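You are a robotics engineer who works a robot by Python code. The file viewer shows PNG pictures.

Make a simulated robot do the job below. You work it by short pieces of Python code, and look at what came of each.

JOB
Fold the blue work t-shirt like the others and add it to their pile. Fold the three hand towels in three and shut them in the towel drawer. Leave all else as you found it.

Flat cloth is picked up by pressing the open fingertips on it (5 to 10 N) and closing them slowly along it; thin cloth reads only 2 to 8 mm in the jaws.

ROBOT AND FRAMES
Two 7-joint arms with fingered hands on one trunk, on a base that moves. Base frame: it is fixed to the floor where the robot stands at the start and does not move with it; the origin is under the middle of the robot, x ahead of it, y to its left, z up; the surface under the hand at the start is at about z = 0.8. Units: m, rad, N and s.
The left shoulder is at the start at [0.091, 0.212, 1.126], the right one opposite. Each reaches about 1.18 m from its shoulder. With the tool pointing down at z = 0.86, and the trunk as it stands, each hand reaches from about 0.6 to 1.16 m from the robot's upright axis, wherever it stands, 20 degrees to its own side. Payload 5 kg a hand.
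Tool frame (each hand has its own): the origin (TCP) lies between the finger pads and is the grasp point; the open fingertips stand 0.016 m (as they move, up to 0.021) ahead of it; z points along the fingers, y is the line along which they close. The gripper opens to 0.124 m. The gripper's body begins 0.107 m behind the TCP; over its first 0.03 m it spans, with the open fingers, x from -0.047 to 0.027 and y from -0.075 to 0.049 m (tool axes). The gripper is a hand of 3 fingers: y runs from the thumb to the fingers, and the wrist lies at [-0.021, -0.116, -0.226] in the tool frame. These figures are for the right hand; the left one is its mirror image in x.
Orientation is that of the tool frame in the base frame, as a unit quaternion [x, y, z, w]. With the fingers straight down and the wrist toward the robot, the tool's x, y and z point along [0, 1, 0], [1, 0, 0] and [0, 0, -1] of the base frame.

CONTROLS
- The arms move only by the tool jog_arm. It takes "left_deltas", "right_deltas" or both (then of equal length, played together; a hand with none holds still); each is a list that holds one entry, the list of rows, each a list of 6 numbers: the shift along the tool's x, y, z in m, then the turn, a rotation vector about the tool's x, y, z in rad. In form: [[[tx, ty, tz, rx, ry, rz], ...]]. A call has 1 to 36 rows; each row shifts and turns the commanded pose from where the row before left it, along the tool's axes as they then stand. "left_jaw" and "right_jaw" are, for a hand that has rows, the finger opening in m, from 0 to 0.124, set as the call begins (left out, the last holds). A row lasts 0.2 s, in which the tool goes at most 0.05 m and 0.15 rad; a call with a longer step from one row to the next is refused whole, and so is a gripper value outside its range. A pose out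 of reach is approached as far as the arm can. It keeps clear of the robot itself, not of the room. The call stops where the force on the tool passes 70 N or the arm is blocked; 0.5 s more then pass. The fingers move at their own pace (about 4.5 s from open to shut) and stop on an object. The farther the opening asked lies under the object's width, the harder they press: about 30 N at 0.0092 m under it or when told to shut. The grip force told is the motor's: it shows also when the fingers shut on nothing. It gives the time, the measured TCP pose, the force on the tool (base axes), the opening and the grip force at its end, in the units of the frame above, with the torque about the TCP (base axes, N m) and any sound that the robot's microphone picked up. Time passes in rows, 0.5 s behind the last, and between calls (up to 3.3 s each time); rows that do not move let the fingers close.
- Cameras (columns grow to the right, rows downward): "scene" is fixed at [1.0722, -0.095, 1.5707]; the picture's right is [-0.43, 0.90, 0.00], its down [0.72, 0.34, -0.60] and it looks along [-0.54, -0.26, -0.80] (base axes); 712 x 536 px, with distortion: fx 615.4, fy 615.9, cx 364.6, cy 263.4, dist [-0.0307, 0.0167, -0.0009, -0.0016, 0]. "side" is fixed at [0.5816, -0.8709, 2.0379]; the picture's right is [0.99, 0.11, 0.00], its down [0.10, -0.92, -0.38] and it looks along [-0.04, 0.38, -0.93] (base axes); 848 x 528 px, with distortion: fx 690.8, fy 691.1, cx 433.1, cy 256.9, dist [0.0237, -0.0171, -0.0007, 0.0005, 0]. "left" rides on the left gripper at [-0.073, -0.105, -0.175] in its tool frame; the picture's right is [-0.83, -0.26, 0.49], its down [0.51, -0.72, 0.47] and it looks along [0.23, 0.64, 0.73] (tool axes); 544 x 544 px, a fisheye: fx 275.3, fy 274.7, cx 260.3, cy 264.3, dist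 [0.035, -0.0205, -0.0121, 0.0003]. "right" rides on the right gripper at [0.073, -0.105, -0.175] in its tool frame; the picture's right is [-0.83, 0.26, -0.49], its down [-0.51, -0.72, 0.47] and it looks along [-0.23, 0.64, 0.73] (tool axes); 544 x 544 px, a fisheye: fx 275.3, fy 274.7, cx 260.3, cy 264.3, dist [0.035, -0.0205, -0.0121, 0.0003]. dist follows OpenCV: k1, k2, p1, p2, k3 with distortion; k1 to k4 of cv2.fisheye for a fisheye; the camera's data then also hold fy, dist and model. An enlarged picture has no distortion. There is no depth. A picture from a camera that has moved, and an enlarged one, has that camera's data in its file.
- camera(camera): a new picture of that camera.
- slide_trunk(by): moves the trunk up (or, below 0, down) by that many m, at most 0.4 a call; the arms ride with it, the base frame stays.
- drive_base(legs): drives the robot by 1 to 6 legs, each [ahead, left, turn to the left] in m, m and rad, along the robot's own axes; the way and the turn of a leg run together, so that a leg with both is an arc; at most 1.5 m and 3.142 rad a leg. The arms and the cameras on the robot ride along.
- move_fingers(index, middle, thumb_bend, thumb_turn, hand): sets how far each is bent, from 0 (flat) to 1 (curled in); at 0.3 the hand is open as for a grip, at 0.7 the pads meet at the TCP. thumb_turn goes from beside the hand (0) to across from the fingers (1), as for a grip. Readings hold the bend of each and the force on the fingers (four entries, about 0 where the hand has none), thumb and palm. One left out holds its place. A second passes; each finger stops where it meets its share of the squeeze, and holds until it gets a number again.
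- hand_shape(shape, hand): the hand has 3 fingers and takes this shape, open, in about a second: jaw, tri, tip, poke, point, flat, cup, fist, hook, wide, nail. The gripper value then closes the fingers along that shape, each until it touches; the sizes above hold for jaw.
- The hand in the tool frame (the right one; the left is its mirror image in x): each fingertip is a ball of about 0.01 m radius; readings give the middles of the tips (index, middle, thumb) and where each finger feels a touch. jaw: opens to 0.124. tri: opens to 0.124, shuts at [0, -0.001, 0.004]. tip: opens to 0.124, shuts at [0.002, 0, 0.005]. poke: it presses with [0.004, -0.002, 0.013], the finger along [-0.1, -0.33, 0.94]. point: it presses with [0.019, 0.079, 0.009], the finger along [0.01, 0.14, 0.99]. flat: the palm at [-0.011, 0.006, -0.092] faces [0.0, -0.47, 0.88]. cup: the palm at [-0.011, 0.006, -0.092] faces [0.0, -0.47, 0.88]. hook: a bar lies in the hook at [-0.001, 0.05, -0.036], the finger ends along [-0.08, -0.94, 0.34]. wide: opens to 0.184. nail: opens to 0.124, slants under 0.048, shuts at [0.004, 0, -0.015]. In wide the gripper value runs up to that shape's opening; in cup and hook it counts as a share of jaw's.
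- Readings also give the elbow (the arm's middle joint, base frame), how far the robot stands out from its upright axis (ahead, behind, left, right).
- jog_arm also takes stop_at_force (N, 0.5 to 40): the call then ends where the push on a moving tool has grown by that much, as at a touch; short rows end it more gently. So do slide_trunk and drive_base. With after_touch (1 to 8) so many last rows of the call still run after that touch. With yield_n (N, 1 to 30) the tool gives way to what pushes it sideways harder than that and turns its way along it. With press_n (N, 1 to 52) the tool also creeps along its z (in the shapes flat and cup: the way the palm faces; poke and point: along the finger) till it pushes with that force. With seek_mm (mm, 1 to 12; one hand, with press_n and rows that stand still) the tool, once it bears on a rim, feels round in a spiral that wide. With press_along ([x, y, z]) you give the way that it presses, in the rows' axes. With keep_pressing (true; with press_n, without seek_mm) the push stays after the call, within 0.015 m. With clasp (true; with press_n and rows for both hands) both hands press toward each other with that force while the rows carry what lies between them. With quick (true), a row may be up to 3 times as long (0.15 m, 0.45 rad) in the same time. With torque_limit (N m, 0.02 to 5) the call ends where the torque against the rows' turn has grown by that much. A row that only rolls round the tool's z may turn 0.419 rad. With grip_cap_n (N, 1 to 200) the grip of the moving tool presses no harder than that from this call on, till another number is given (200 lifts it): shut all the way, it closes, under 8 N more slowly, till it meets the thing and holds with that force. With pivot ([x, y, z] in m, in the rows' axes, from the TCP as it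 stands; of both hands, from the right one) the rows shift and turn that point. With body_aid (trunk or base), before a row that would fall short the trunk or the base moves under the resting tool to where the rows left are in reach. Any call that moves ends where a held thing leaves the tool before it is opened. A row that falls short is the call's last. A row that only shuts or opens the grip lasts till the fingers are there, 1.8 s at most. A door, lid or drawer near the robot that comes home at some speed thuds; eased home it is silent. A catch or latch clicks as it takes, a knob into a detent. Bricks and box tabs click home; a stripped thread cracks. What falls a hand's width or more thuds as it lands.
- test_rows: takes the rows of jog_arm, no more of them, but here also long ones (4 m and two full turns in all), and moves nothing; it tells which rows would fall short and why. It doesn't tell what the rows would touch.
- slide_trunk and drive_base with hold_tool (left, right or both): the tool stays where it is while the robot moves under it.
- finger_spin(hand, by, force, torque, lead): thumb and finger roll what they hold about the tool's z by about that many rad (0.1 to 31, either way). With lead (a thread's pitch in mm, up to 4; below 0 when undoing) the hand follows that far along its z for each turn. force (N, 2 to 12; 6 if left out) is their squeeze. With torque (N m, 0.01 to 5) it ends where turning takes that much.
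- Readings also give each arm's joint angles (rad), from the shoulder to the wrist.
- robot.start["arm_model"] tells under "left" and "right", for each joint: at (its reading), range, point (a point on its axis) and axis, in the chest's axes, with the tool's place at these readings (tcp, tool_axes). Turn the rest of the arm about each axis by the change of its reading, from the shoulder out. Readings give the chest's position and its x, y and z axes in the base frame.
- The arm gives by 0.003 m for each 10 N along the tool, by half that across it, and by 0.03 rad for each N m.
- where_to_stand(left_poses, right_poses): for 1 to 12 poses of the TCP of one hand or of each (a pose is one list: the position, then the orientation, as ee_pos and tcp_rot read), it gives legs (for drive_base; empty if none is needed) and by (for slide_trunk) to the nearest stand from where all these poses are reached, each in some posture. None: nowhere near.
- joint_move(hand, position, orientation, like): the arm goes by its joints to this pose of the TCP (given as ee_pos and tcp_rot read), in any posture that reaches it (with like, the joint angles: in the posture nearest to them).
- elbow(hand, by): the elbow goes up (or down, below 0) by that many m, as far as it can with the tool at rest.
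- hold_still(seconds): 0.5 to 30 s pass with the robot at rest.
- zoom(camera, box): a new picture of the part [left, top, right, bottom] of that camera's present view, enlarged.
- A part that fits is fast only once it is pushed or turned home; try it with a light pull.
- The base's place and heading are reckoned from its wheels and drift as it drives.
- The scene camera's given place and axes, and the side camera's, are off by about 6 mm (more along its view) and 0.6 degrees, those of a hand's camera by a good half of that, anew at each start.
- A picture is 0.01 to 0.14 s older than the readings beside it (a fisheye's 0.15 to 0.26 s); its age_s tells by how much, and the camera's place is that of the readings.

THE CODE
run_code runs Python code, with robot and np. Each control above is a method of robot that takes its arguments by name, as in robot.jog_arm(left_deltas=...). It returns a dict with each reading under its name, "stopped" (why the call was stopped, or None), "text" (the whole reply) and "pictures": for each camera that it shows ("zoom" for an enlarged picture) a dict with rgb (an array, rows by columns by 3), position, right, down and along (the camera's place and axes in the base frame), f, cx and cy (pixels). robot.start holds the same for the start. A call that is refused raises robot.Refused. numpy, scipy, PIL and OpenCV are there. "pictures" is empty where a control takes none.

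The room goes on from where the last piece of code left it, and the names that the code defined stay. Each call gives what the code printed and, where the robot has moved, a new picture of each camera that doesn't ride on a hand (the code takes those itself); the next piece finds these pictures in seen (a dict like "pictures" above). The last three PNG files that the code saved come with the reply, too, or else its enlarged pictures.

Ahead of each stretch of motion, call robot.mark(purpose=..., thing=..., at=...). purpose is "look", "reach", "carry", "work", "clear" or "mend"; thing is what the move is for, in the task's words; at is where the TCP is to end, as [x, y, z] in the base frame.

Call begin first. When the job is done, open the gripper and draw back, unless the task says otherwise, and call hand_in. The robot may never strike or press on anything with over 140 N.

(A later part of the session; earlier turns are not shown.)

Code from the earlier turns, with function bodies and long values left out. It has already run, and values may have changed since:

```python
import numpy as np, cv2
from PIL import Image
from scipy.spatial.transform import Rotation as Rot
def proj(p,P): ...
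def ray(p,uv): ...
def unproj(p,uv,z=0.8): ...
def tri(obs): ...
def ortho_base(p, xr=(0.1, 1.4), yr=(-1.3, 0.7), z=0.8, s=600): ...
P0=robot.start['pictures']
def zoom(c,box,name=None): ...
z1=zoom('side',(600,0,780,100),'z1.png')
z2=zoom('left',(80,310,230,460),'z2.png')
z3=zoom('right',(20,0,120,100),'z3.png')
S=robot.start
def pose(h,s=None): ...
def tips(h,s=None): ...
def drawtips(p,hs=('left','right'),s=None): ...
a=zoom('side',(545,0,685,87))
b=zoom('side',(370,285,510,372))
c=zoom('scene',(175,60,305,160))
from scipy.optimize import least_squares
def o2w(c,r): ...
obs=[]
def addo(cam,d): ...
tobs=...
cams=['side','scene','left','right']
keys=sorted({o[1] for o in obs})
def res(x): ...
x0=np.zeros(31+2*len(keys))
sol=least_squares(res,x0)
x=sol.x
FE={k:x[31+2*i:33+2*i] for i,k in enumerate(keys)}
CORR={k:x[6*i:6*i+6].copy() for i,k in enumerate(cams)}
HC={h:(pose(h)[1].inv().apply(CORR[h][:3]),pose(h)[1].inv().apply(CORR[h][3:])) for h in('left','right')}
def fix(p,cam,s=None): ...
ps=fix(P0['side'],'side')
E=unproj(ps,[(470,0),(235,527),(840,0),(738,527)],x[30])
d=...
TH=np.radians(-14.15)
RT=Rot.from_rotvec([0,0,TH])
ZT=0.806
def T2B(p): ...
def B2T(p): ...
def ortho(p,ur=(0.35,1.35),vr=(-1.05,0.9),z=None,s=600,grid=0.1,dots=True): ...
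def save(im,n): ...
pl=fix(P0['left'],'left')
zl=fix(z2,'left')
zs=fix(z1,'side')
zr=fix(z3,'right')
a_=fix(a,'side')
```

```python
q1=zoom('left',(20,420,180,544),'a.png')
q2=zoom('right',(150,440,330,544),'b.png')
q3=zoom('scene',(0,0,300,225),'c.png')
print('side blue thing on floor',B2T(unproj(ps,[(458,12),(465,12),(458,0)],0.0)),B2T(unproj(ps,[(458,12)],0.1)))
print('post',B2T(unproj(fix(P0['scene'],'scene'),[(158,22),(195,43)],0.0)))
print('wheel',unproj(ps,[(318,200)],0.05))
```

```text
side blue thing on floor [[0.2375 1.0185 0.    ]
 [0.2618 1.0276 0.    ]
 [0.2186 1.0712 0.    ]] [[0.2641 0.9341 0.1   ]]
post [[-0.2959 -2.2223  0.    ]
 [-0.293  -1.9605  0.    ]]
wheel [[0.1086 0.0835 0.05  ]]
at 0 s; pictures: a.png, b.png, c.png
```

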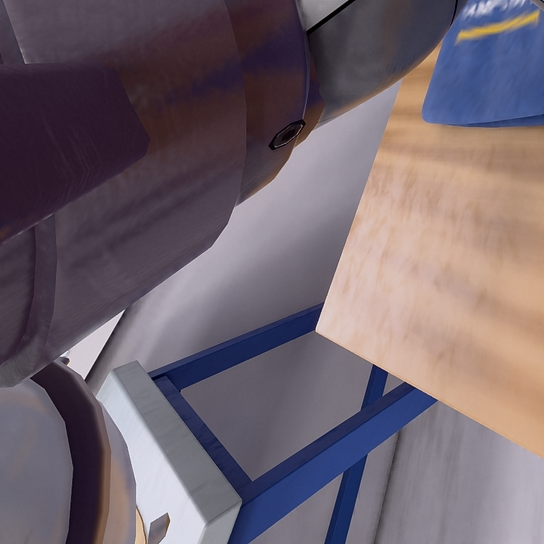

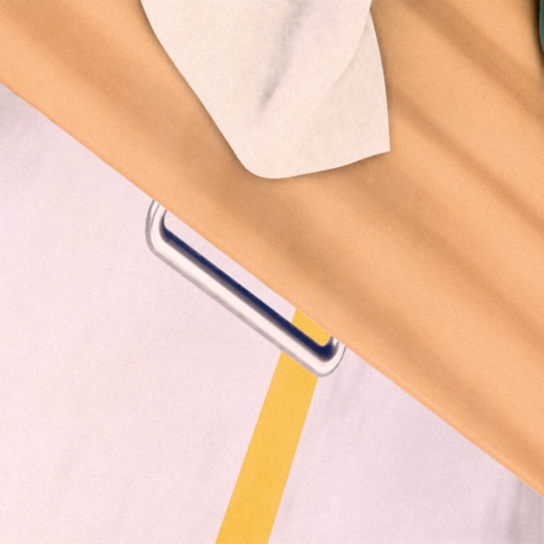

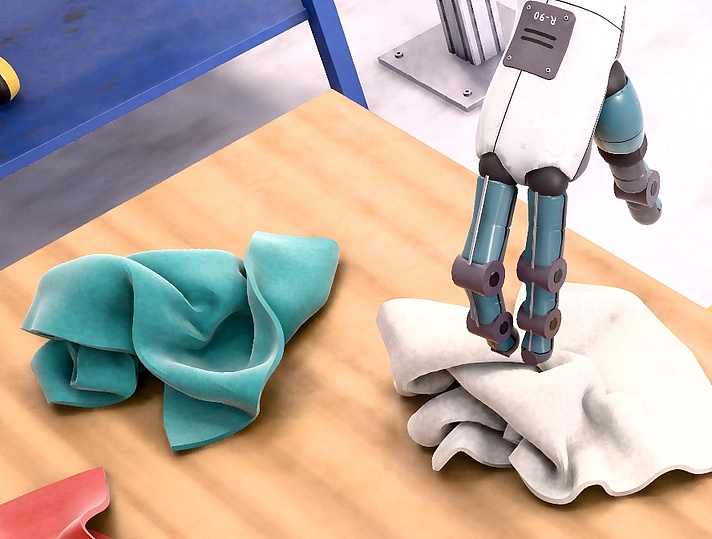

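```python
AM=robot.start['arm_model']
def fk_c(h,q):
    m=AM[h];R=np.eye(3);t=np.zeros(3);pts=[];axs=[]
    for i in range(7):
        p=np.array(m['point'][i]);a=np.array(m['axis'][i]);a=a/np.linalg.norm(a)
        pts.append(R@p+t);axs.append(R@a)
        Ri=cv2.Rodrigues(a*(q[i]-m['at'][i]))[0]
        t=t+R@(p-Ri@p);R=R@Ri
    return R@np.array(m['tcp'])+t,R@np.array(m['tool_axes']).T,np.array(pts),np.array(axs)
def chest_T(base,cp=(0.075,0,1.1367),pitch=0.597):
    Rb=Rot.from_rotvec([0,0,base[2]]);return Rb.apply(cp)+[base[0],base[1],0],(Rb*Rot.from_rotvec([0,pitch,0])).as_matrix()
def ik(h,p,R,q0,ch,it=60):
    cp,cR=ch;pt=cR.T@(np.asarray(p)-cp);Rt=cR.T@R.as_matrix();q=np.array(q0,float);rg=np.array(AM[h]['range']);mid=rg.mean(1);hw=(rg[:,1]-rg[:,0])/2
    for k in range(it):
        P,Rm,pts,ax=fk_c(h,q);e=np.r_[pt-P,0.3*cv2.Rodrigues(Rt@Rm.T)[0].ravel()]
        J=np.r_[np.cross(ax,P-pts).T,0.3*ax.T]
        Jp=J.T@np.linalg.inv(J@J.T+1e-3*np.eye(6));dq=Jp@e
        if k<it-15: dq+=(np.eye(7)-Jp@J)@(-0.3*((q-mid)/hw)**5)
        dq*=min(1,0.3/max(1e-9,np.abs(dq).max()));q=np.clip(q+dq,rg[:,0]+0.03,rg[:,1]-0.03)
    P,Rm,pts,ax=fk_c(h,q);e=np.r_[pt-P,0.3*cv2.Rodrigues(Rt@Rm.T)[0].ravel()]
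    return q,np.linalg.norm(e),(pts@cR.T+cp)
RDOWN=Rot.from_matrix(np.array([[0,1,0],[1,0,0],[0,0,-1]]).T)
def ori(yaw=0,pitch=0,roll=0):
    # table frame; yaw: tool y from +u toward +v; pitch>0: fingers lean toward tool +y; roll>0: fingers lean toward tool +x (deg)
    return Rot.from_rotvec([0,0,np.radians(yaw)])*RDOWN*Rot.from_rotvec([-np.radians(pitch),0,0])*Rot.from_rotvec([0,np.radians(roll),0])
for h in('left','right'):
    P,Rm,pts,ax=fk_c(h,AM[h]['at']);print(np.linalg.norm(pts[3]-pts[1]),np.linalg.norm(pts[5]-pts[3]),np.linalg.norm(P-pts[5]))
def seq(h,poses,base,q0=None,verbose=True):
    q=q0 if q0 is not None else S[h+'_joint angles'];ch=chest_T(base);out=[]
    for p,o in poses:
        q,e,pts=ik(h,p,ori(*o),q,ch);out.append((q,e,pts))
        if verbose: print(h[0],np.round(p,2),o,'err %.3f'%e,np.round(q,2),'elb',np.round(pts[3],2))
    return out
L=[((0.72,0.31,0.82),(0,)),((0.62,0.31,1.1),(0,20)),((0.47,0.31,1.32),(0,45)),((0.75,0.31,1.07),(0,30)),((1.04,0.31,0.83),(0,0)),((0.56,0.19,0.82),(0,)),((0.77,0.19,1.02),(0,)),((1.0,0.19,0.83),(0,))]
Rr=[((0.72,-0.3,0.82),(0,)),((0.62,-0.3,1.1),(0,20)),((0.47,-0.3,1.32),(0,45)),((0.75,-0.3,1.07),(0,30)),((1.04,-0.3,0.83),(0,0)),((0.68,-0.3,0.82),(0,)),((0.87,-0.3,0.83),(0,))]
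for base in[(0,0,0)]:
    seq('left',L,base);seq('right',Rr,base)
```

```text
0.47971960560310645 0.4430269292040835 0.2543658978715504
0.47978926624091955 0.4430590254130933 0.254284584668438
l [0.72 0.31 0.82] (0,) err 0.000 [ 1.63  1.17 -1.11  2.07  0.87 -1.21  0.93] elb [0.29 0.64 1.03]
l [0.62 0.31 1.1 ] (0, 20) err 0.000 [ 1.9   1.39 -0.85  2.43  1.04 -1.36  1.01] elb [0.2  0.68 1.12]
l [0.47 0.31 1.32] (0, 45) err 0.053 [ 1.96  1.53 -0.24  2.48  1.28 -1.44  1.03] elb [0.13 0.69 1.15]
l [0.75 0.31 1.07] (0, 30) err 0.000 [ 1.65  1.21 -0.76  2.24  0.68 -1.21  0.97] elb [0.27 0.65 1.05]
l [1.04 0.31 0.83] (0, 0) err 0.000 [ 1.83  0.55 -1.    0.99  0.91 -1.11  0.35] elb [0.5  0.44 1.01]
l [0.56 0.19 0.82] (0,) err 0.008 [ 1.67  1.13 -1.27  2.48  0.7  -1.48  1.33] elb [0.3  0.63 1.02]
l [0.77 0.19 1.02] (0,) err 0.000 [ 2.16  0.91 -1.3   1.95  1.11 -1.48  1.01] elb [0.41 0.57 1.13]
l [1.   0.19 0.83] (0,) err 0.000 [ 1.88  0.55 -1.21  1.22  0.89 -1.15  0.67] elb [0.5  0.43 1.02]
r [ 0.72 -0.3   0.82] (0,) err 0.000 [-0.4   2.13  0.66  2.08  0.92 -0.79  1.35] elb [ 0.33 -0.61  1.25]
r [ 0.62 -0.3   1.1 ] (0, 20) err 0.000 [ 0.27  1.82  0.66  2.43  1.07 -1.11  1.2 ] elb [ 0.16 -0.67  1.25]
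r [ 0.47 -0.3   1.32] (0, 45) err 0.059 [ 0.83  1.62  0.86  2.48  1.29 -1.38  1.08] elb [ 0.1  -0.69  1.18]
r [ 0.75 -0.3   1.07] (0, 30) err 0.000 [-0.06  1.97  0.73  2.24  0.64 -0.89  1.47] elb [ 0.24 -0.64  1.27]
r [ 1.04 -0.3   0.83] (0, 0) err 0.029 [-0.87  2.54  1.15  1.    1.52 -0.74  0.55] elb [ 0.5  -0.46  1.15]
r [ 0.68 -0.3   0.82] (0,) err 0.000 [-0.36  2.06  0.64  2.18  0.87 -0.84  1.38] elb [ 0.31 -0.62  1.24]
r [ 0.87 -0.3   0.83] (0,) err 0.000 [-0.6   2.3   0.87  1.66  1.19 -0.72  1.06] elb [ 0.42 -0.55  1.23]
at 0 s; pictures: none, as the robot has not moved
```

```python
qn=np.array([1.63,1.17,-1.11,2.07,0.87,-1.21,0.93])
print(fk_c('left',qn)[0],fk_c('right',qn)[0])
def segd(a,b,c,d):
    t=np.linspace(0,1,12)[:,None];A=a+(b-a)*t;B=c+(d-c)*t
    return np.linalg.norm(A[:,None]-B[None],axis=2).min()
def caps(h,pts,p,R):
    sx=1 if h=='right' else -1
    return [(pts[1],pts[3],0.07),(pts[3],pts[5],0.075),(pts[5],p+R.apply([0,0,-0.1]),0.05),(p+R.apply([0,0,-0.1]),p,0.04),(p+R.apply([sx*0.073,-0.105,-0.175]),p+R.apply([0,-0.09,-0.19]),0.025)]
def both(L,Rr,base,v=False,ql=qn,qr=qn):
    a=seq('left',L,base,ql,v);b=seq('right',Rr,base,qr,v);cl=[]
    for (pl_,ol),(pr_,or_),x,y in zip(L,Rr,a,b):
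        A=caps('left',x[2],np.array(pl_),ori(*ol));B=caps('right',y[2],np.array(pr_),ori(*or_))
        cl.append(min(segd(i[0],i[1],j[0],j[1])-i[2]-j[2] for i in A for j in B))
    return np.round([x[1] for x in a],3),np.round([x[1] for x in b],3),np.round(cl,3)
uf=1.02
for yl,yr in[(-90,90),(-60,30),(-90,-90),(-60,-30)]:
  for base in[(0.05,0,0),(0.12,-0.05,0),(0.12,0.1,-0.35),(0.14,0.25,-0.6)]:
    L=[((uf-0.035,v,z),(yl,)) for v,z in[(-0.3,0.82),(0,1.1),(0.33,0.84)]]
    Rr=[((uf-0.23,v,z),(yr,)) for v,z in[(-0.3,0.82),(0,1.1),(0.33,0.84)]]
    print(yl,yr,base,*both(L,Rr,base))
```

```text
[0.7105 0.3107 0.1036] [ 0.7106 -0.3107  0.1036]
-90 90 (0.05, 0, 0) [0.041 0.225 1.   ] [0. 0. 0.] [ 0.094 -0.005  0.011]
-90 90 (0.12, -0.05, 0) [0. 0. 0.] [0. 0. 0.] [0.094 0.094 0.045]
-90 90 (0.12, 0.1, -0.35) [0. 0. 0.] [0. 0. 0.] [0.094 0.094 0.094]
-90 90 (0.14, 0.25, -0.6) [0. 0. 0.] [0. 0. 0.] [0.094 0.094 0.094]
-60 30 (0.05, 0, 0) [0. 0. 0.] [0. 0. 0.] [0.047 0.047 0.036]
-60 30 (0.12, -0.05, 0) [0. 0. 0.] [0. 0. 0.] [0.047 0.047 0.047]
-60 30 (0.12, 0.1, -0.35) [0. 0. 0.] [0. 0. 0.] [0.047 0.047 0.047]
-60 30 (0.14, 0.25, -0.6) [0. 0. 0.] [0. 0. 0.] [0.047 0.047 0.047]
-90 -90 (0.05, 0, 0) [0.041 0.225 1.   ] [0.    0.    0.136] [-0.032 -0.118 -0.001]
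-90 -90 (0.12, -0.05, 0) [0. 0. 0.] [0.    0.    0.169] [-0.001 -0.015 -0.058]
-90 -90 (0.12, 0.1, -0.35) [0. 0. 0.] [0.    0.    0.196] [-0.001 -0.001 -0.024]
-90 -90 (0.14, 0.25, -0.6) [0. 0. 0.] [0.    0.    0.151] [-0.001 -0.001 -0.001]
-60 -30 (0.05, 0, 0) [0. 0. 0.] [0. 0. 0.] [ 0.035  0.015 -0.067]
-60 -30 (0.12, -0.05, 0) [0. 0. 0.] [0. 0. 0.] [ 0.046  0.036 -0.061]
-60 -30 (0.12, 0.1, -0.35) [0. 0. 0.] [0.    0.    0.033] [0.046 0.046 0.007]
-60 -30 (0.14, 0.25, -0.6) [0. 0. 0.] [0. 0. 0.] [0.046 0.046 0.046]
at 0 s; pictures: none, as the robot has not moved
```

```python
from scipy.interpolate import PchipInterpolator, CubicSpline
from scipy.spatial.transform import Slerp
# odometry frame -> table frame (updated when drift is measured)
OD={'R':RT.inv(),'t':np.zeros(3)}
def o2t(p): return OD['R'].apply(p)+OD['t']
def t2o(p): return OD['R'].inv().apply(np.asarray(p,float)-OD['t'])
def cur(h,s=None):
    p,R=pose(h,s);return o2t(p),OD['R']*R
def ypr(R):
    M=(R*RDOWN.inv()).as_euler('ZYX',degrees=True);return np.round([M[0],-M[1],M[2]],1)
def upd(r):
    global S
    S={**S,**{k:v for k,v in r.items() if k!='pictures'}};return r
def show(r=None,hs=('left','right')):
    if r is not None: print('stopped:',r.get('stopped'),'| t',r.get('clock'),'|',[l for l in r['text'].split('\n') if not l.startswith(('left_','right_','clock','trunk travel','robot x','stands out','chest '))])
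    for h in hs:
        p,R=cur(h);print(' ',h,np.round(p,3),ypr(R),'F',np.round(OD['R'].apply(S[h+'_force']),1),'w',S[h+'_grip_width'],'g',S[h+'_grasp_force'],'ff',S[h+'_finger forces'],'q',np.round(S[h+'_joint angles'],2))
def W(p,*o): return (np.array(p,float),o[0] if len(o)==1 and isinstance(o[0],Rot) else ori(*o))
def sample(paths,v=0.04,w=0.13,ease=(2,3),start=None,smooth=True):
    hs=list(paths);K={h:[(start or {}).get(h) or cur(h)]+list(paths[h]) for h in hs};m=len(K[hs[0]])
    assert all(len(K[h])==m for h in hs)
    vv=np.broadcast_to(v,m-1)
    ds=[max(max(np.linalg.norm(K[h][i+1][0]-K[h][i][0])/vv[i],(K[h][i][1].inv()*K[h][i+1][1]).magnitude()/w,1e-3) for h in hs) for i in range(m-1)]
    s=np.r_[0,np.cumsum(ds)];n=max(1,int(np.ceil(s[-1]+sum(ease)/2)))
    while True:
        wt=np.ones(n)
        for i in range(min(ease[0],n)): wt[i]=min(wt[i],(i+1)/(ease[0]+1))
        for i in range(min(ease[1],n)): wt[-1-i]=min(wt[-1-i],(i+1)/(ease[1]+1))
        t=np.minimum(np.r_[0,np.cumsum(wt)]/wt.sum()*s[-1],s[-1]);out={};ok=True
        for h in hs:
            Pk=np.array([k[0] for k in K[h]])
            P=PchipInterpolator(s,Pk)(t) if (m>2 and smooth) else np.stack([np.interp(t,s,Pk[:,j]) for j in range(3)],1)
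            Rs=Slerp(s,Rot.concatenate([k[1] for k in K[h]]))(t);out[h]=(P,Rs)
            if np.linalg.norm(np.diff(P,axis=0),axis=1).max()>0.049 or (Rs[:-1].inv()*Rs[1:]).magnitude().max()>0.147: ok=False
        if ok: return out
        n+=1
def torows(P,Rs): return np.c_[Rs[:-1].inv().apply(np.diff(P,axis=0)),(Rs[:-1].inv()*Rs[1:]).as_rotvec()].round(5).tolist()
def test(L=None,R=None):
    kw={}
    for h,pa in(('left',L),('right',R)):
        if pa:
            K=[cur(h)]+list(pa);kw[h+'_deltas']=[torows(np.array([k[0] for k in K]),Rot.concatenate([k[1] for k in K]))]
    r=robot.test_rows(**kw);print('TEST:',[l for l in r['text'].split('\n') if not l.startswith(('left_','right_','clock','trunk travel','robot x','stands out','chest '))]);return r
def go(L=None,R=None,lj=None,rj=None,v=0.04,w=0.13,ease=(2,3),tail=0,head=0,smooth=True,quiet=False,**kw):
    paths={h:p for h,p in(('left',L),('right',R)) if p};sm=sample(paths,v,w,ease,smooth=smooth)
    rows={h:[[0.0]*6]*head+torows(*sm[h])+[[0.0]*6]*tail for h in sm};n=len(next(iter(rows.values())))
    nc=int(np.ceil(n/36));per=int(np.ceil(n/nc))
    for i in range(0,n,per):
        a={h+'_deltas':[rows[h][i:i+per]] for h in rows}
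        if i==0:
            if lj is not None and L: a['left_jaw']=lj
            if rj is not None and R: a['right_jaw']=rj
        r=upd(robot.jog_arm(**a,**kw))
        if r['stopped']: break
    if not quiet or r['stopped']: print('rows',n);show(r,tuple(paths))
    return r
def still(hs,n=1,lj=None,rj=None,quiet=False,**kw):
    a={h+'_deltas':[[[0.0]*6]*n] for h in hs}
    if lj is not None:a['left_jaw']=lj
    if rj is not None:a['right_jaw']=rj
    r=upd(robot.jog_arm(**a,**kw))
    if not quiet or r['stopped']: show(r,hs)
    return r
def mark(purpose,thing,at): robot.mark(purpose=purpose,thing=thing,at=[round(float(x),3) for x in t2o(at)])
def toT(p,cam,s=None):
    q=fix(p,cam,s);Rr,t=(OD['R'],OD['t']) if cam in HC else (RT.inv(),np.zeros(3))
    q['position']=Rr.apply(q['position'])+t
    for k in('right','down','along'): q[k]=Rr.apply(q[k])
    return q
def cam(c): return toT(robot.camera(camera=c)['pictures'][c],c)
def zm(c,box): return toT(robot.zoom(camera=c,box=[int(x) for x in box])['pictures']['zoom'],c)
def ortho(p,ur=(0.35,1.35),vr=(-1.05,0.9),z=None,s=600,grid=0.1,dots=True):
    z=ZT if z is None else z
    H=int(round((ur[1]-ur[0])*s));Wd=int(round((vr[1]-vr[0])*s))
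    vv,uu=np.meshgrid(vr[1]-np.arange(Wd)/s,ur[1]-np.arange(H)/s)
    uv=proj(p,np.stack([uu,vv,np.full_like(uu,z)],-1)).astype(np.float32)
    im=cv2.remap(p['rgb'],uv[...,0],uv[...,1],cv2.INTER_CUBIC)
    if dots:
        us=np.arange(np.ceil(ur[0]/grid-1e-6)*grid,ur[1],grid);vs=np.arange(np.ceil(vr[0]/grid-1e-6)*grid,vr[1],grid)
        for u in us:
            r=int(round((ur[1]-u)*s));cv2.putText(im,f'{u:.2f}',(2,r+4),0,0.4,(255,255,0),1)
            for v in vs: cv2.drawMarker(im,(int(round((vr[1]-v)*s)),r),(255,255,0),cv2.MARKER_CROSS,6,1)
        for v in vs: cv2.putText(im,f'{v:.2f}',(int((vr[1]-v)*s)-16,12),0,0.4,(255,255,0),1)
    return im
show()
for uh,ph in[(0.5,25),(0.53,35),(0.47,10)]:
    keys_=[(0.72,0.83,0),(0.66,1.05,ph/2),(uh,1.33,ph),(0.78,1.07,ph/2),(1.03,0.83,0),(1.0,0.9,0)]
    L=[W((u,0.31,z),0,p) for u,z,p in keys_]+[W((0.56,0.19,0.83),0)]
    R_=[W((u,-0.295,z),0,p) for u,z,p in keys_]+[W((0.68,-0.3,0.83),0)]
    r=test(L,R_)
```

```text
left [0.792 0.192 0.993] [14.1 -0.1  0.1] F [0. 0. 0.] w 0.1237 g 0.0 ff [0.0, 0.0, 0.1, 0.0, 0.1, 0.0] q [ 1.97  0.45 -1.11  1.75  0.84 -1.7   1.07]
  right [ 0.62  -0.443  0.972] [14.3  0.2 -0.3] F [0. 0. 0.] w 0.1237 g 0.0 ff [0.1, 0.0, 0.1, 0.1, 0.0, 0.1] q [ 0.82  2.45 -0.79  2.18 -0.6   0.2   2.74]
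TEST: ['every row is in reach', 'left fingertips at the last pose, as now bent (base frame): [[0.656, 0.021, 0.826], [0.663, 0.045, 0.825], [0.52, 0.065, 0.828]]', 'right fingertips at the last pose, as now bent (base frame): [[0.657, -0.466, 0.826], [0.652, -0.49, 0.825], [0.516, -0.439, 0.828]]']
TEST: ['every row is in reach', 'left fingertips at the last pose, as now bent (base frame): [[0.656, 0.021, 0.826], [0.663, 0.045, 0.825], [0.52, 0.065, 0.828]]', 'right fingertips at the last pose, as now bent (base frame): [[0.657, -0.466, 0.826], [0.652, -0.49, 0.825], [0.516, -0.439, 0.828]]']
TEST: ['every row is in reach', 'left fingertips at the last pose, as now bent (base frame): [[0.656, 0.021, 0.826], [0.663, 0.045, 0.825], [0.519, 0.065, 0.828]]', 'right fingertips at the last pose, as now bent (base frame): [[0.657, -0.465, 0.826], [0.652, -0.49, 0.825], [0.516, -0.439, 0.828]]']
at 0 s; pictures: scene, side
```

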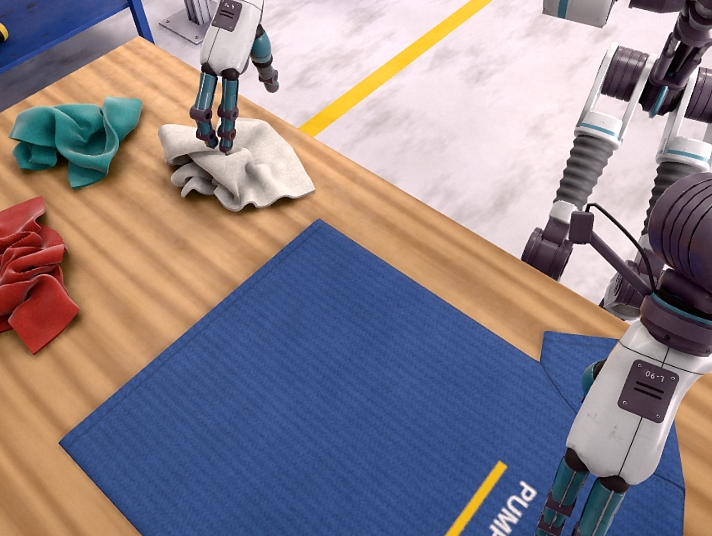

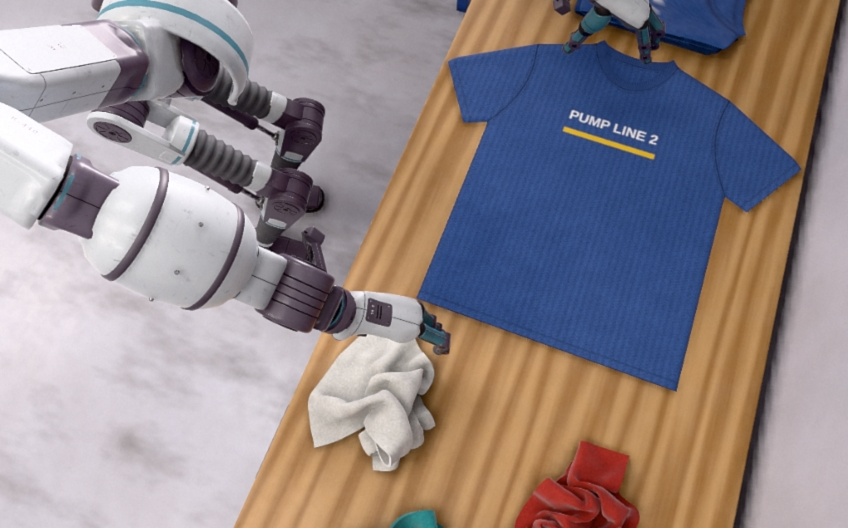

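```python
mark('reach','blue work t-shirt',(0.72,0.308,0.826))
r=go([W((0.728,0.298,0.90),2),W((0.72,0.308,0.838),0)],[W((0.71,-0.31,0.90),2),W((0.72,-0.295,0.838),0)],lj=0.07,rj=0.07,v=0.035)
r=still(('left','right'),5,press_n=7)
print(S['left_fingertips'],S['right_fingertips'])
pl=cam('left');pr=cam('right');save(np.hstack([pl['rgb'],pr['rgb']]),'a.png')
```

```text
rows 10
stopped: None | t 1.4 | ['right hand out of reach, approached as far as the arm can: row 4 (row 4: joint 2, 7 at its end (1 is at the shoulder); short by 0.023 m and 0.035 rad)', "left joints allow a turn about the tool's z of: [3.665, -2.443]", "right joints allow a turn about the tool's z of: [0.0, -2.269]"]
  left [0.749 0.265 0.953] [ 7.7 -0.   0.2] F [-0.2  0.6  0.3] w 0.074 g 5.4 ff [0.0, 0.0, 0.1, 0.0, 0.0, 0.0] q [ 1.87  0.65 -1.08  1.89  0.88 -1.57  0.94]
  right [ 0.67  -0.371  0.953] [ 9.5 -0.   0.6] F [-0.2 -0.1  0. ] w 0.0716 g 0.1 ff [0.0, 0.0, 0.1, 0.0, 0.0, 0.0] q [ 0.52  2.56 -0.58  2.2  -0.38  0.02  2.79]
stopped: None | t 2.8 | ["left joints allow a turn about the tool's z of: [3.665, -2.443]", "right joints allow a turn about the tool's z of: [0.0, -6.283]"]
  left [0.749 0.265 0.938] [ 7.7 -0.1  0.1] F [0.1 0.2 0.2] w 0.0686 g 0.0 ff [0.0, 0.0, 0.0, 0.0, 0.0, 0.1] q [ 1.85  0.65 -1.09  1.89  0.87 -1.56  0.95]
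  right [ 0.67  -0.371  0.941] [ 9.5 -0.   0.6] F [-0.1  0.1  0.1] w 0.0707 g 0.1 ff [0.0, 0.1, 0.0, 0.0, 0.1, 0.1] q [ 0.5   2.54 -0.58  2.2  -0.38 -0.01  2.78]
[[-0.0081, 0.0438, 0.0054], [0.0156, 0.0442, 0.0051], [0.0002, -0.0458, 0.0036]] [[0.0086, 0.0446, 0.0053], [-0.0153, 0.0457, 0.0052], [0.0002, -0.0469, 0.0043]]
at 3 s; pictures: scene, side, a.png
```

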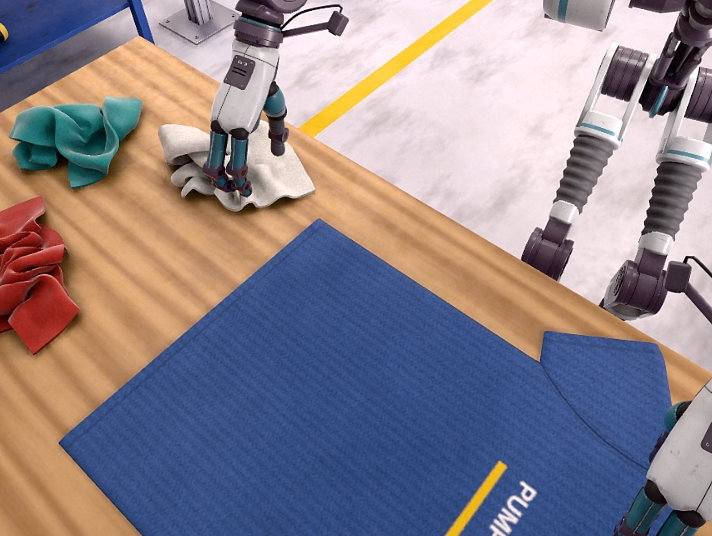

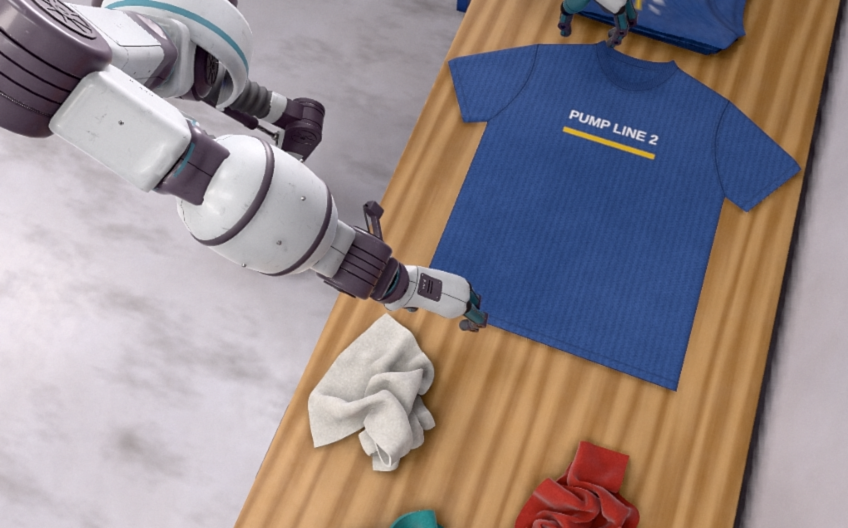

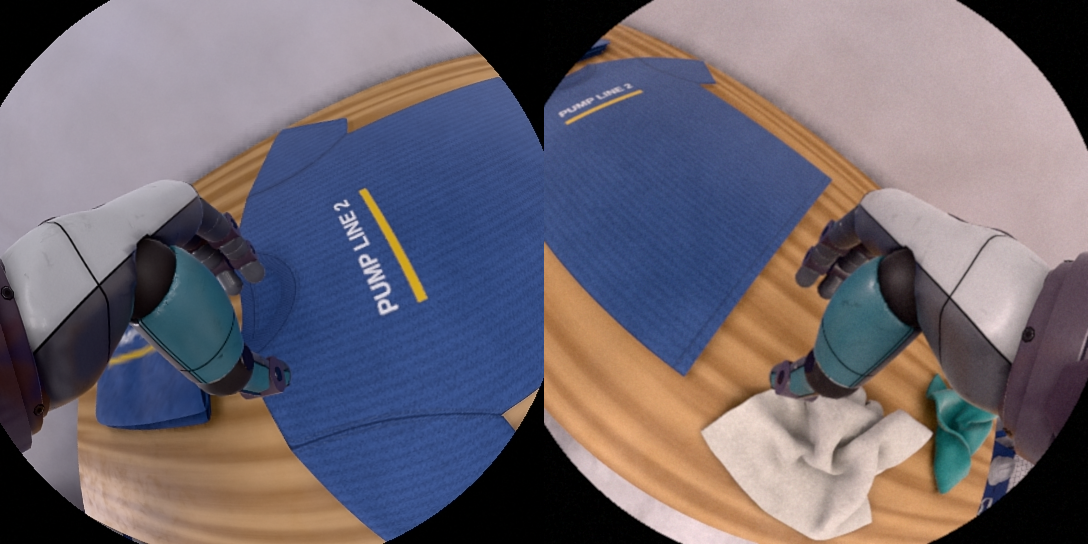

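```python
def chest_now():
    return o2t(np.array(S['chest position'])),OD['R'].as_matrix()@np.array(S['chest axes']).T
def jpath(h,q1,n=7):
    q0=np.array(S[h+'_joint angles']);cp,cR=chest_now()
    for t in np.linspace(0,1,n):
        P,Rm,pts,_=fk_c(h,q0+(q1-q0)*t);print(np.round(cR@P+cp,3),ypr(Rot.from_matrix(cR@Rm)),'elbow',np.round(cR@pts[3]+cp,2))
q1,e,pts=ik('right',(0.72,-0.295,0.91),ori(0),qn,chest_now());print(q1,e)
jpath('right',q1)
```

```text
[ 1.568   1.5564 -0.9433  2.1997  1.0571 -1.205   0.9797] 2.665835984225005e-16
[ 0.671 -0.372  0.941] [9.5 0.1 0.6] elbow [ 0.28 -0.44  1.51]
[ 0.715 -0.395  0.976] [ 3.6 16.   3.8] elbow [ 0.23 -0.52  1.46]
[ 0.743 -0.426  0.991] [-5.6 25.4  6.1] elbow [ 0.2  -0.58  1.39]
[ 0.756 -0.443  0.98 ] [-14.   26.9   7.3] elbow [ 0.19 -0.62  1.32]
[ 0.756 -0.428  0.95 ] [-17.   21.5   6.1] elbow [ 0.2  -0.64  1.24]
[ 0.746 -0.374  0.921] [-12.4  11.6   3. ] elbow [ 0.24 -0.65  1.17]
[ 0.72  -0.295  0.91 ] [ 0. -0.  0.] elbow [ 0.3  -0.64  1.12]
at 3 s; pictures: none, as the robot has not moved
```

```python
class Short(Exception): pass
def jmove(h,p,R,like=None):
    kw={} if like is None else {'like':[float(x) for x in like]}
    r=upd(robot.joint_move(hand=h,position=[float(x) for x in t2o(p)],orientation=[float(x) for x in (OD['R'].inv()*R).as_quat()],**kw));show(r,(h,));return r
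def msgs(r): return [l for l in r['text'].split('\n') if not l.startswith(('left_','right_','clock','trunk travel','robot x','stands out','chest ','left joints allow','right joints allow'))]
def show(r=None,hs=('left','right')):
    if r is not None: print('stopped:',r.get('stopped'),'| t',r.get('clock'),'|',msgs(r))
    for h in hs:
        p,R=cur(h);print(' ',h,np.round(p,3),ypr(R),'F',np.round(OD['R'].apply(S[h+'_force']),1),'w',S[h+'_grip_width'],'g',S[h+'_grasp_force'],'ff',S[h+'_finger forces'],'q',np.round(S[h+'_joint angles'],2))
def go(L=None,R=None,lj=None,rj=None,v=0.04,w=0.13,ease=(2,3),tail=0,head=0,smooth=True,quiet=False,check=True,allow_stop=False,**kw):
    paths={h:p for h,p in(('left',L),('right',R)) if p};sm=sample(paths,v,w,ease,smooth=smooth)
    rows={h:[[0.0]*6]*head+torows(*sm[h])+[[0.0]*6]*tail for h in sm};n=len(next(iter(rows.values())))
    nc=int(np.ceil(n/36));per=int(np.ceil(n/nc))
    if check:
        t=robot.test_rows(**{h+'_deltas':[rows[h][:per]] for h in rows})
        if 'every row is in reach' not in t['text']:
            print('TEST',msgs(t));raise Short('not moved')
    for i in range(0,n,per):
        a={h+'_deltas':[rows[h][i:i+per]] for h in rows}
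        if i==0:
            if lj is not None and L: a['left_jaw']=lj
            if rj is not None and R: a['right_jaw']=rj
        r=upd(robot.jog_arm(**a,**kw))
        bad=bool(r['stopped']) or 'out of reach' in r['text']
        if bad: break
    if not quiet or bad: print('rows',n);show(r,tuple(paths))
    if bad and not (allow_stop and r['stopped']): raise Short('stopped')
    return r
mark('reach','blue work t-shirt',(0.72,-0.295,0.826))
jmove('right',(0.72,-0.295,0.91),ori(0),q1)
r=go([W((0.72,0.308,0.838),0)],[W((0.72,-0.295,0.838),0)],v=0.03)
r=still(('left','right'),5,press_n=7)
pl=cam('left');pr=cam('right');save(np.hstack([pl['rgb'],pr['rgb']]),'a.png')
```

```text
stopped: None | t 7.5 | []
  right [ 0.72  -0.295  0.91 ] [ 0.2 -0.   0. ] F [ 0.  -0.1 -0.1] w 0.0705 g 0.1 ff [0.0, 0.0, 0.0, 0.0, 0.0, 0.0] q [ 1.46  1.56 -0.83  2.2   1.06 -1.2   0.98]
rows 7
stopped: None | t 9.1 | []
  left [0.72  0.308 0.837] [-0.1  0.  -0.2] F [-0.   0.1  0.3] w 0.0689 g 0.0 ff [0.0, 0.0, 0.0, 0.0, 0.0, 0.0] q [ 1.7   0.79 -1.11  1.94  0.84 -1.33  0.8 ]
  right [ 0.72  -0.295  0.839] [0.2 0.1 0.1] F [-0.1  0.4  0.3] w 0.0705 g 0.0 ff [0.0, 0.0, 0.0, 0.1, 0.0, 0.0] q [ 1.36  1.55 -0.9   2.19  0.92 -1.09  1.05]
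stopped: None | t 10.5 | []
  left [0.72  0.308 0.824] [-0.1 -0.   0. ] F [0.  0.3 0.4] w 0.0689 g 0.1 ff [0.0, 0.1, 0.0, 0.0, 0.0, 0.0] q [ 1.68  0.79 -1.11  1.94  0.83 -1.31  0.8 ]
  right [ 0.72  -0.296  0.825] [-0.4  0.1 -0.1] F [0.  0.3 0.3] w 0.0705 g 0.0 ff [0.0, 0.0, 0.0, 0.0, 0.0, 0.0] q [ 1.34  1.54 -0.91  2.18  0.89 -1.08  1.08]
at 11 s; pictures: scene, side, a.png
```

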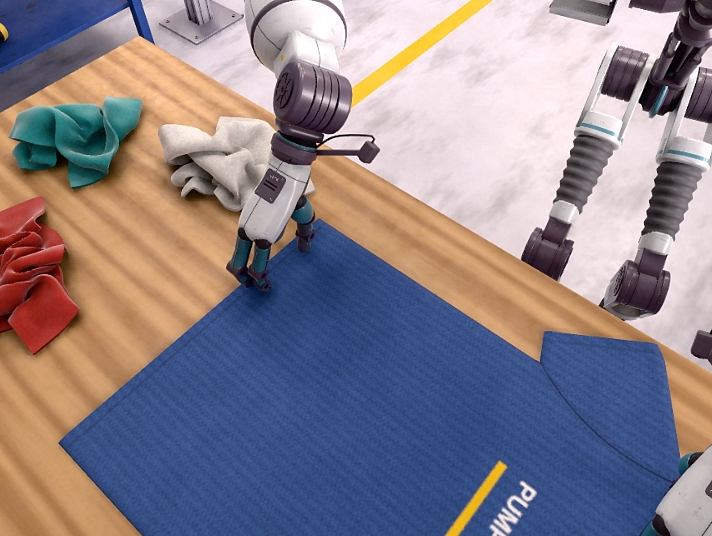

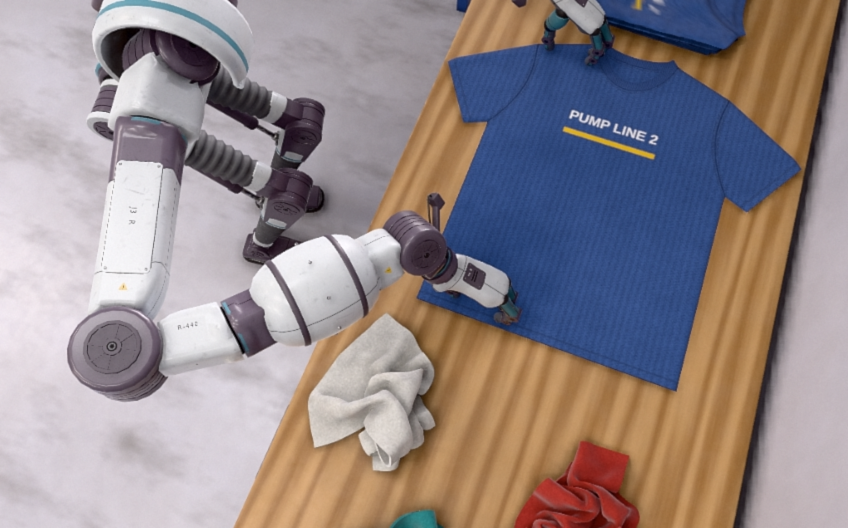

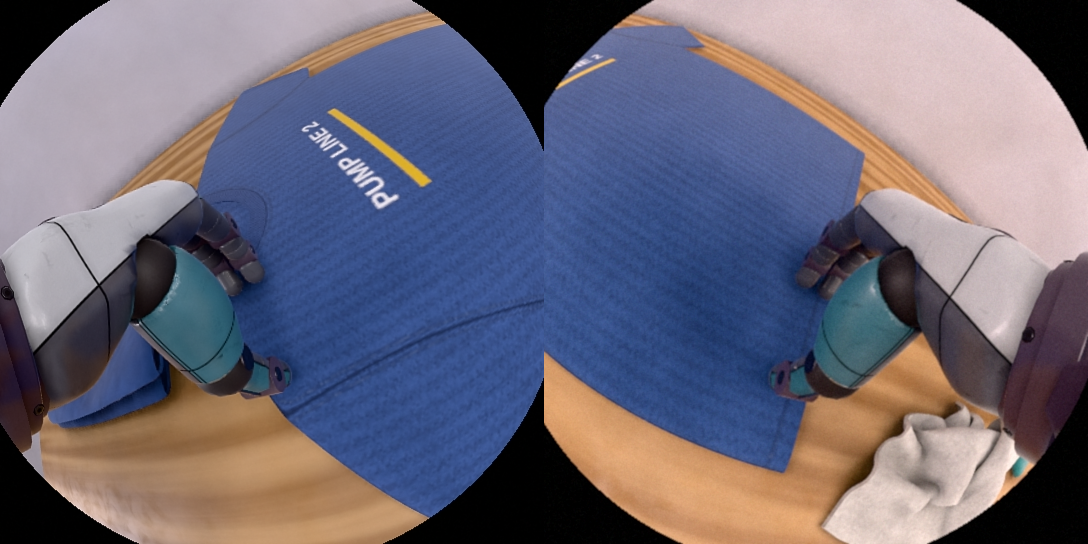

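```python
r=still(('left','right'),7,press_n=7)
if min(S['left_force'][2],S['right_force'][2])>4:
    mark('work','blue work t-shirt',(0.72,0.308,0.82))
    r=still(('left','right'),14,lj=0.0,rj=0.0,press_n=7)
print(S['left_fingertips'],S['right_fingertips'])
pl=cam('left');pr=cam('right');save(np.hstack([pl['rgb'],pr['rgb']]),'a.png')
save(zm('scene',(210,190,370,310))['rgb'],'b.png')
```

```text
stopped: None | t 12.4 | []
  left [0.72  0.308 0.819] [-0.1  0.3 -0.1] F [-0.1 -0.4  5.4] w 0.0694 g 0.1 ff [0.1, 0.1, 0.1, 0.0, 0.1, 0.1] q [ 1.67  0.79 -1.11  1.94  0.81 -1.3   0.8 ]
  right [ 0.72  -0.296  0.82 ] [-0.4  0.6 -0. ] F [0.4 0.3 7.7] w 0.0702 g 0.1 ff [0.0, 0.0, 0.1, 0.0, 0.0, 0.1] q [ 1.33  1.54 -0.92  2.18  0.87 -1.07  1.09]
stopped: None | t 18.6 | []
  left [0.72  0.307 0.82 ] [-0.1  0.1 -0.2] F [-1.1 -1.1  6.9] w 0.0 g 30.0 ff [0.1, 0.0, 0.0, 0.1, 0.0, 0.0] q [ 1.67  0.79 -1.11  1.93  0.82 -1.31  0.8 ]
  right [ 0.719 -0.295  0.821] [-0.4  0.2  0. ] F [-0.1  0.2  7. ] w 0.0 g 30.2 ff [0.1, 0.0, 0.0, 0.1, 0.1, 0.0] q [ 1.33  1.54 -0.92  2.18  0.88 -1.07  1.08]
[[-0.0084, 0.007, 0.0062], [0.0187, 0.0057, 0.0047], [0.0, -0.0146, 0.0039]] [[0.0097, 0.0047, 0.0053], [-0.0142, 0.0061, 0.0044], [0.0006, -0.0152, 0.0044]]
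at 19 s; pictures: scene, side, a.png, b.png
```

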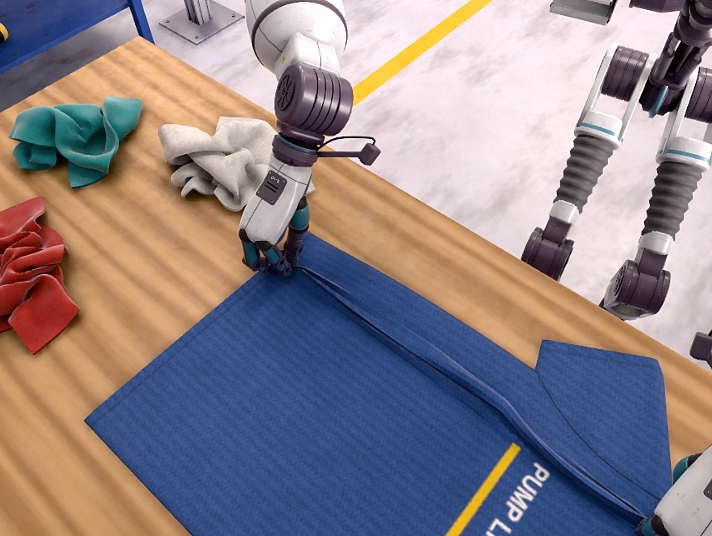

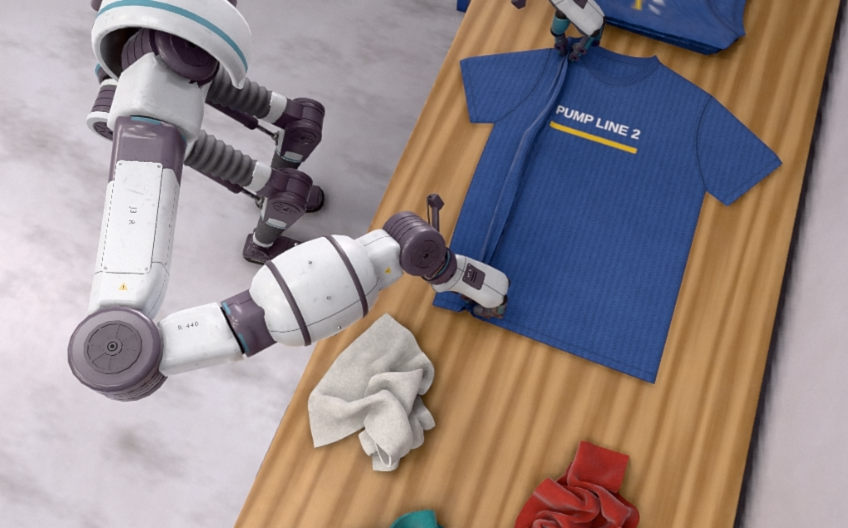

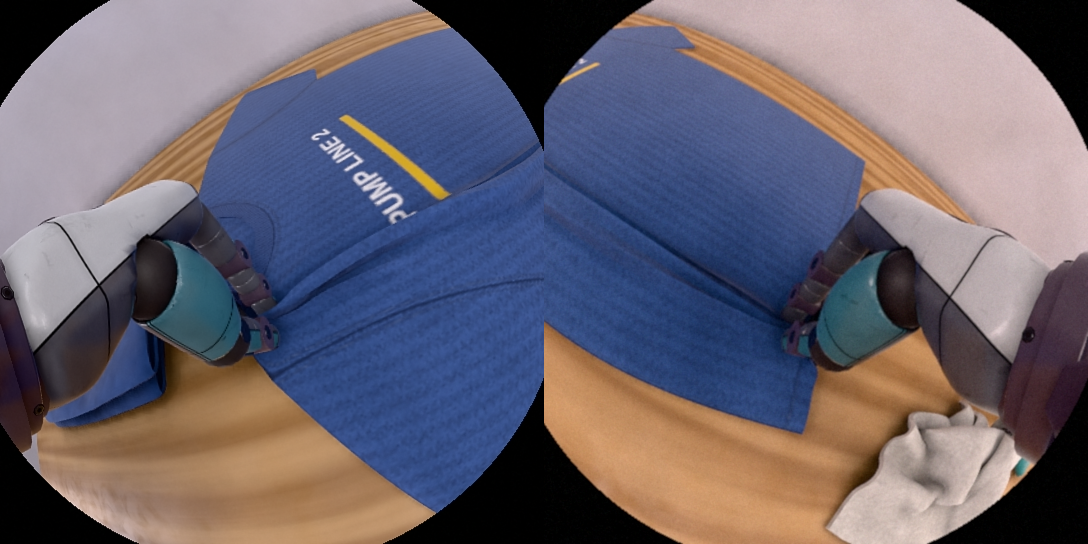

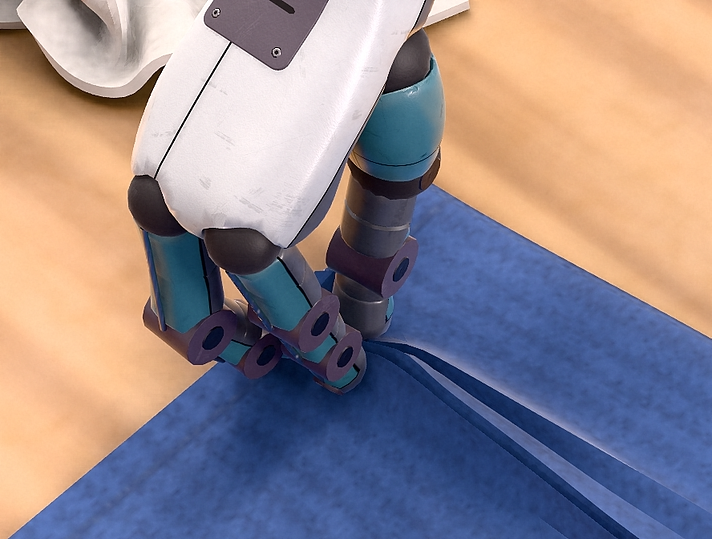

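```python
ZT=0.804
mark('work','blue work t-shirt',(0.46,0.308,1.32))
ks=[(0.715,0.90,0),(0.66,1.08,4),(0.55,1.26,9),(0.46,1.32,12)]
r=go([W((u,0.309,z),0,p) for u,z,p in ks],[W((u,-0.297,z),0,p) for u,z,p in ks],v=0.028,ease=(3,4))
pl=cam('left');pr=cam('right');save(np.hstack([pl['rgb'],pr['rgb']]),'a.png')
```

```text
rows 25
stopped: None | t 25.6 | []
  left [0.461 0.309 1.316] [ 0.1 11.9  0.1] F [ 0.1 -0.8 -0.6] w 0.0 g 29.9 ff [0.1, 0.0, 0.0, 0.1, 0.1, 0.1] q [ 2.5   0.99 -0.84  2.21  1.6  -1.8   0.97]
  right [ 0.462 -0.298  1.317] [-0.  11.8 -0.2] F [-0.1  1.1 -0.7] w 0.0 g 30.1 ff [0.0, 0.0, 0.0, 0.1, 0.1, 0.0] q [ 1.54  2.06  0.08  2.3   1.92 -1.51  0.86]
at 27 s; pictures: scene, side, a.png
```

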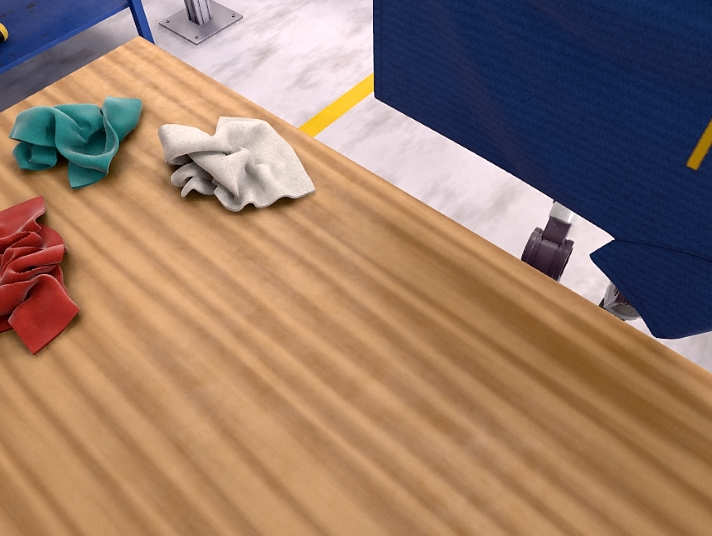

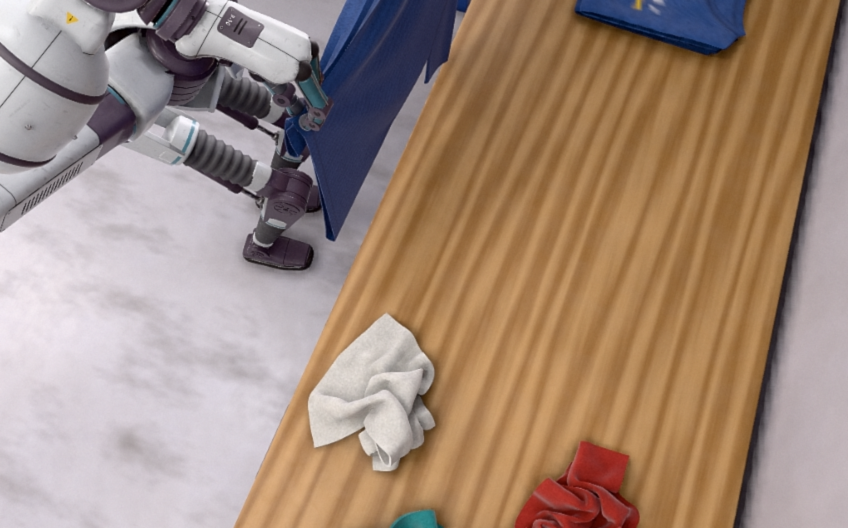

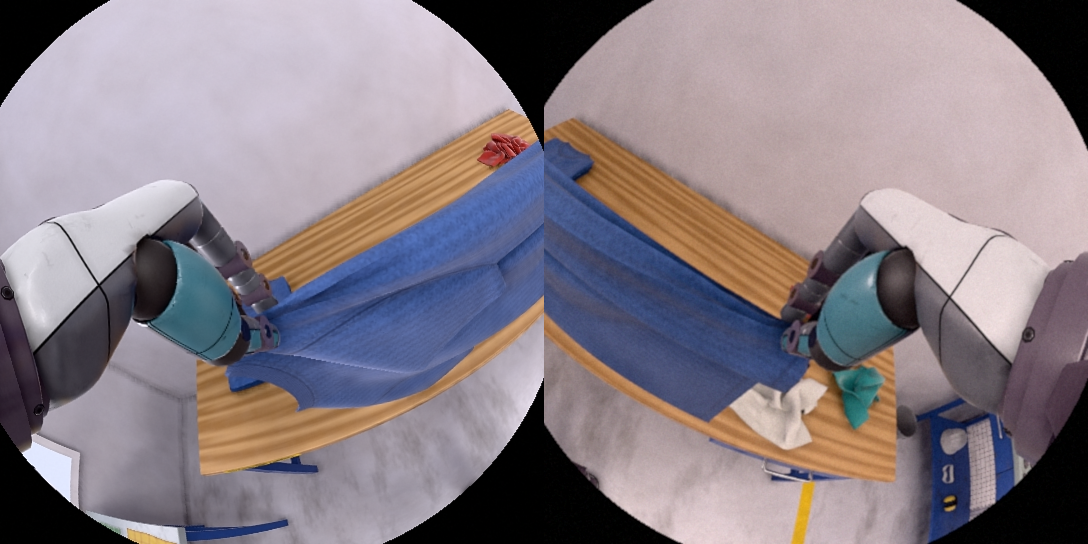

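```python
d1=zm('right',(150,380,330,540));save(d1['rgb'],'a.png')
d2=zm('left',(190,400,340,540));save(d2['rgb'],'b.png')
d3=zm('side',(230,0,490,250));save(d3['rgb'],'c.png')
PH=dict(left=pl,right=pr)
sc=cam('scene');sd=cam('side')
print('hem corner',tri([(sc,(375,98)),(sd,(333,240))]))
print('sleeve bottom',tri([(sc,(590,256)),(sd,(426,84))]))
```

```text
hem corner (array([ 0.4594, -0.3245,  0.9622]), [0.0009015198364391389, 0.0009015198364391354])
sleeve bottom (array([0.4775, 0.0696, 0.9015]), [0.0011311358127359668, 0.0011311358127360418])
at 27 s; pictures: a.png, b.png, c.png
```

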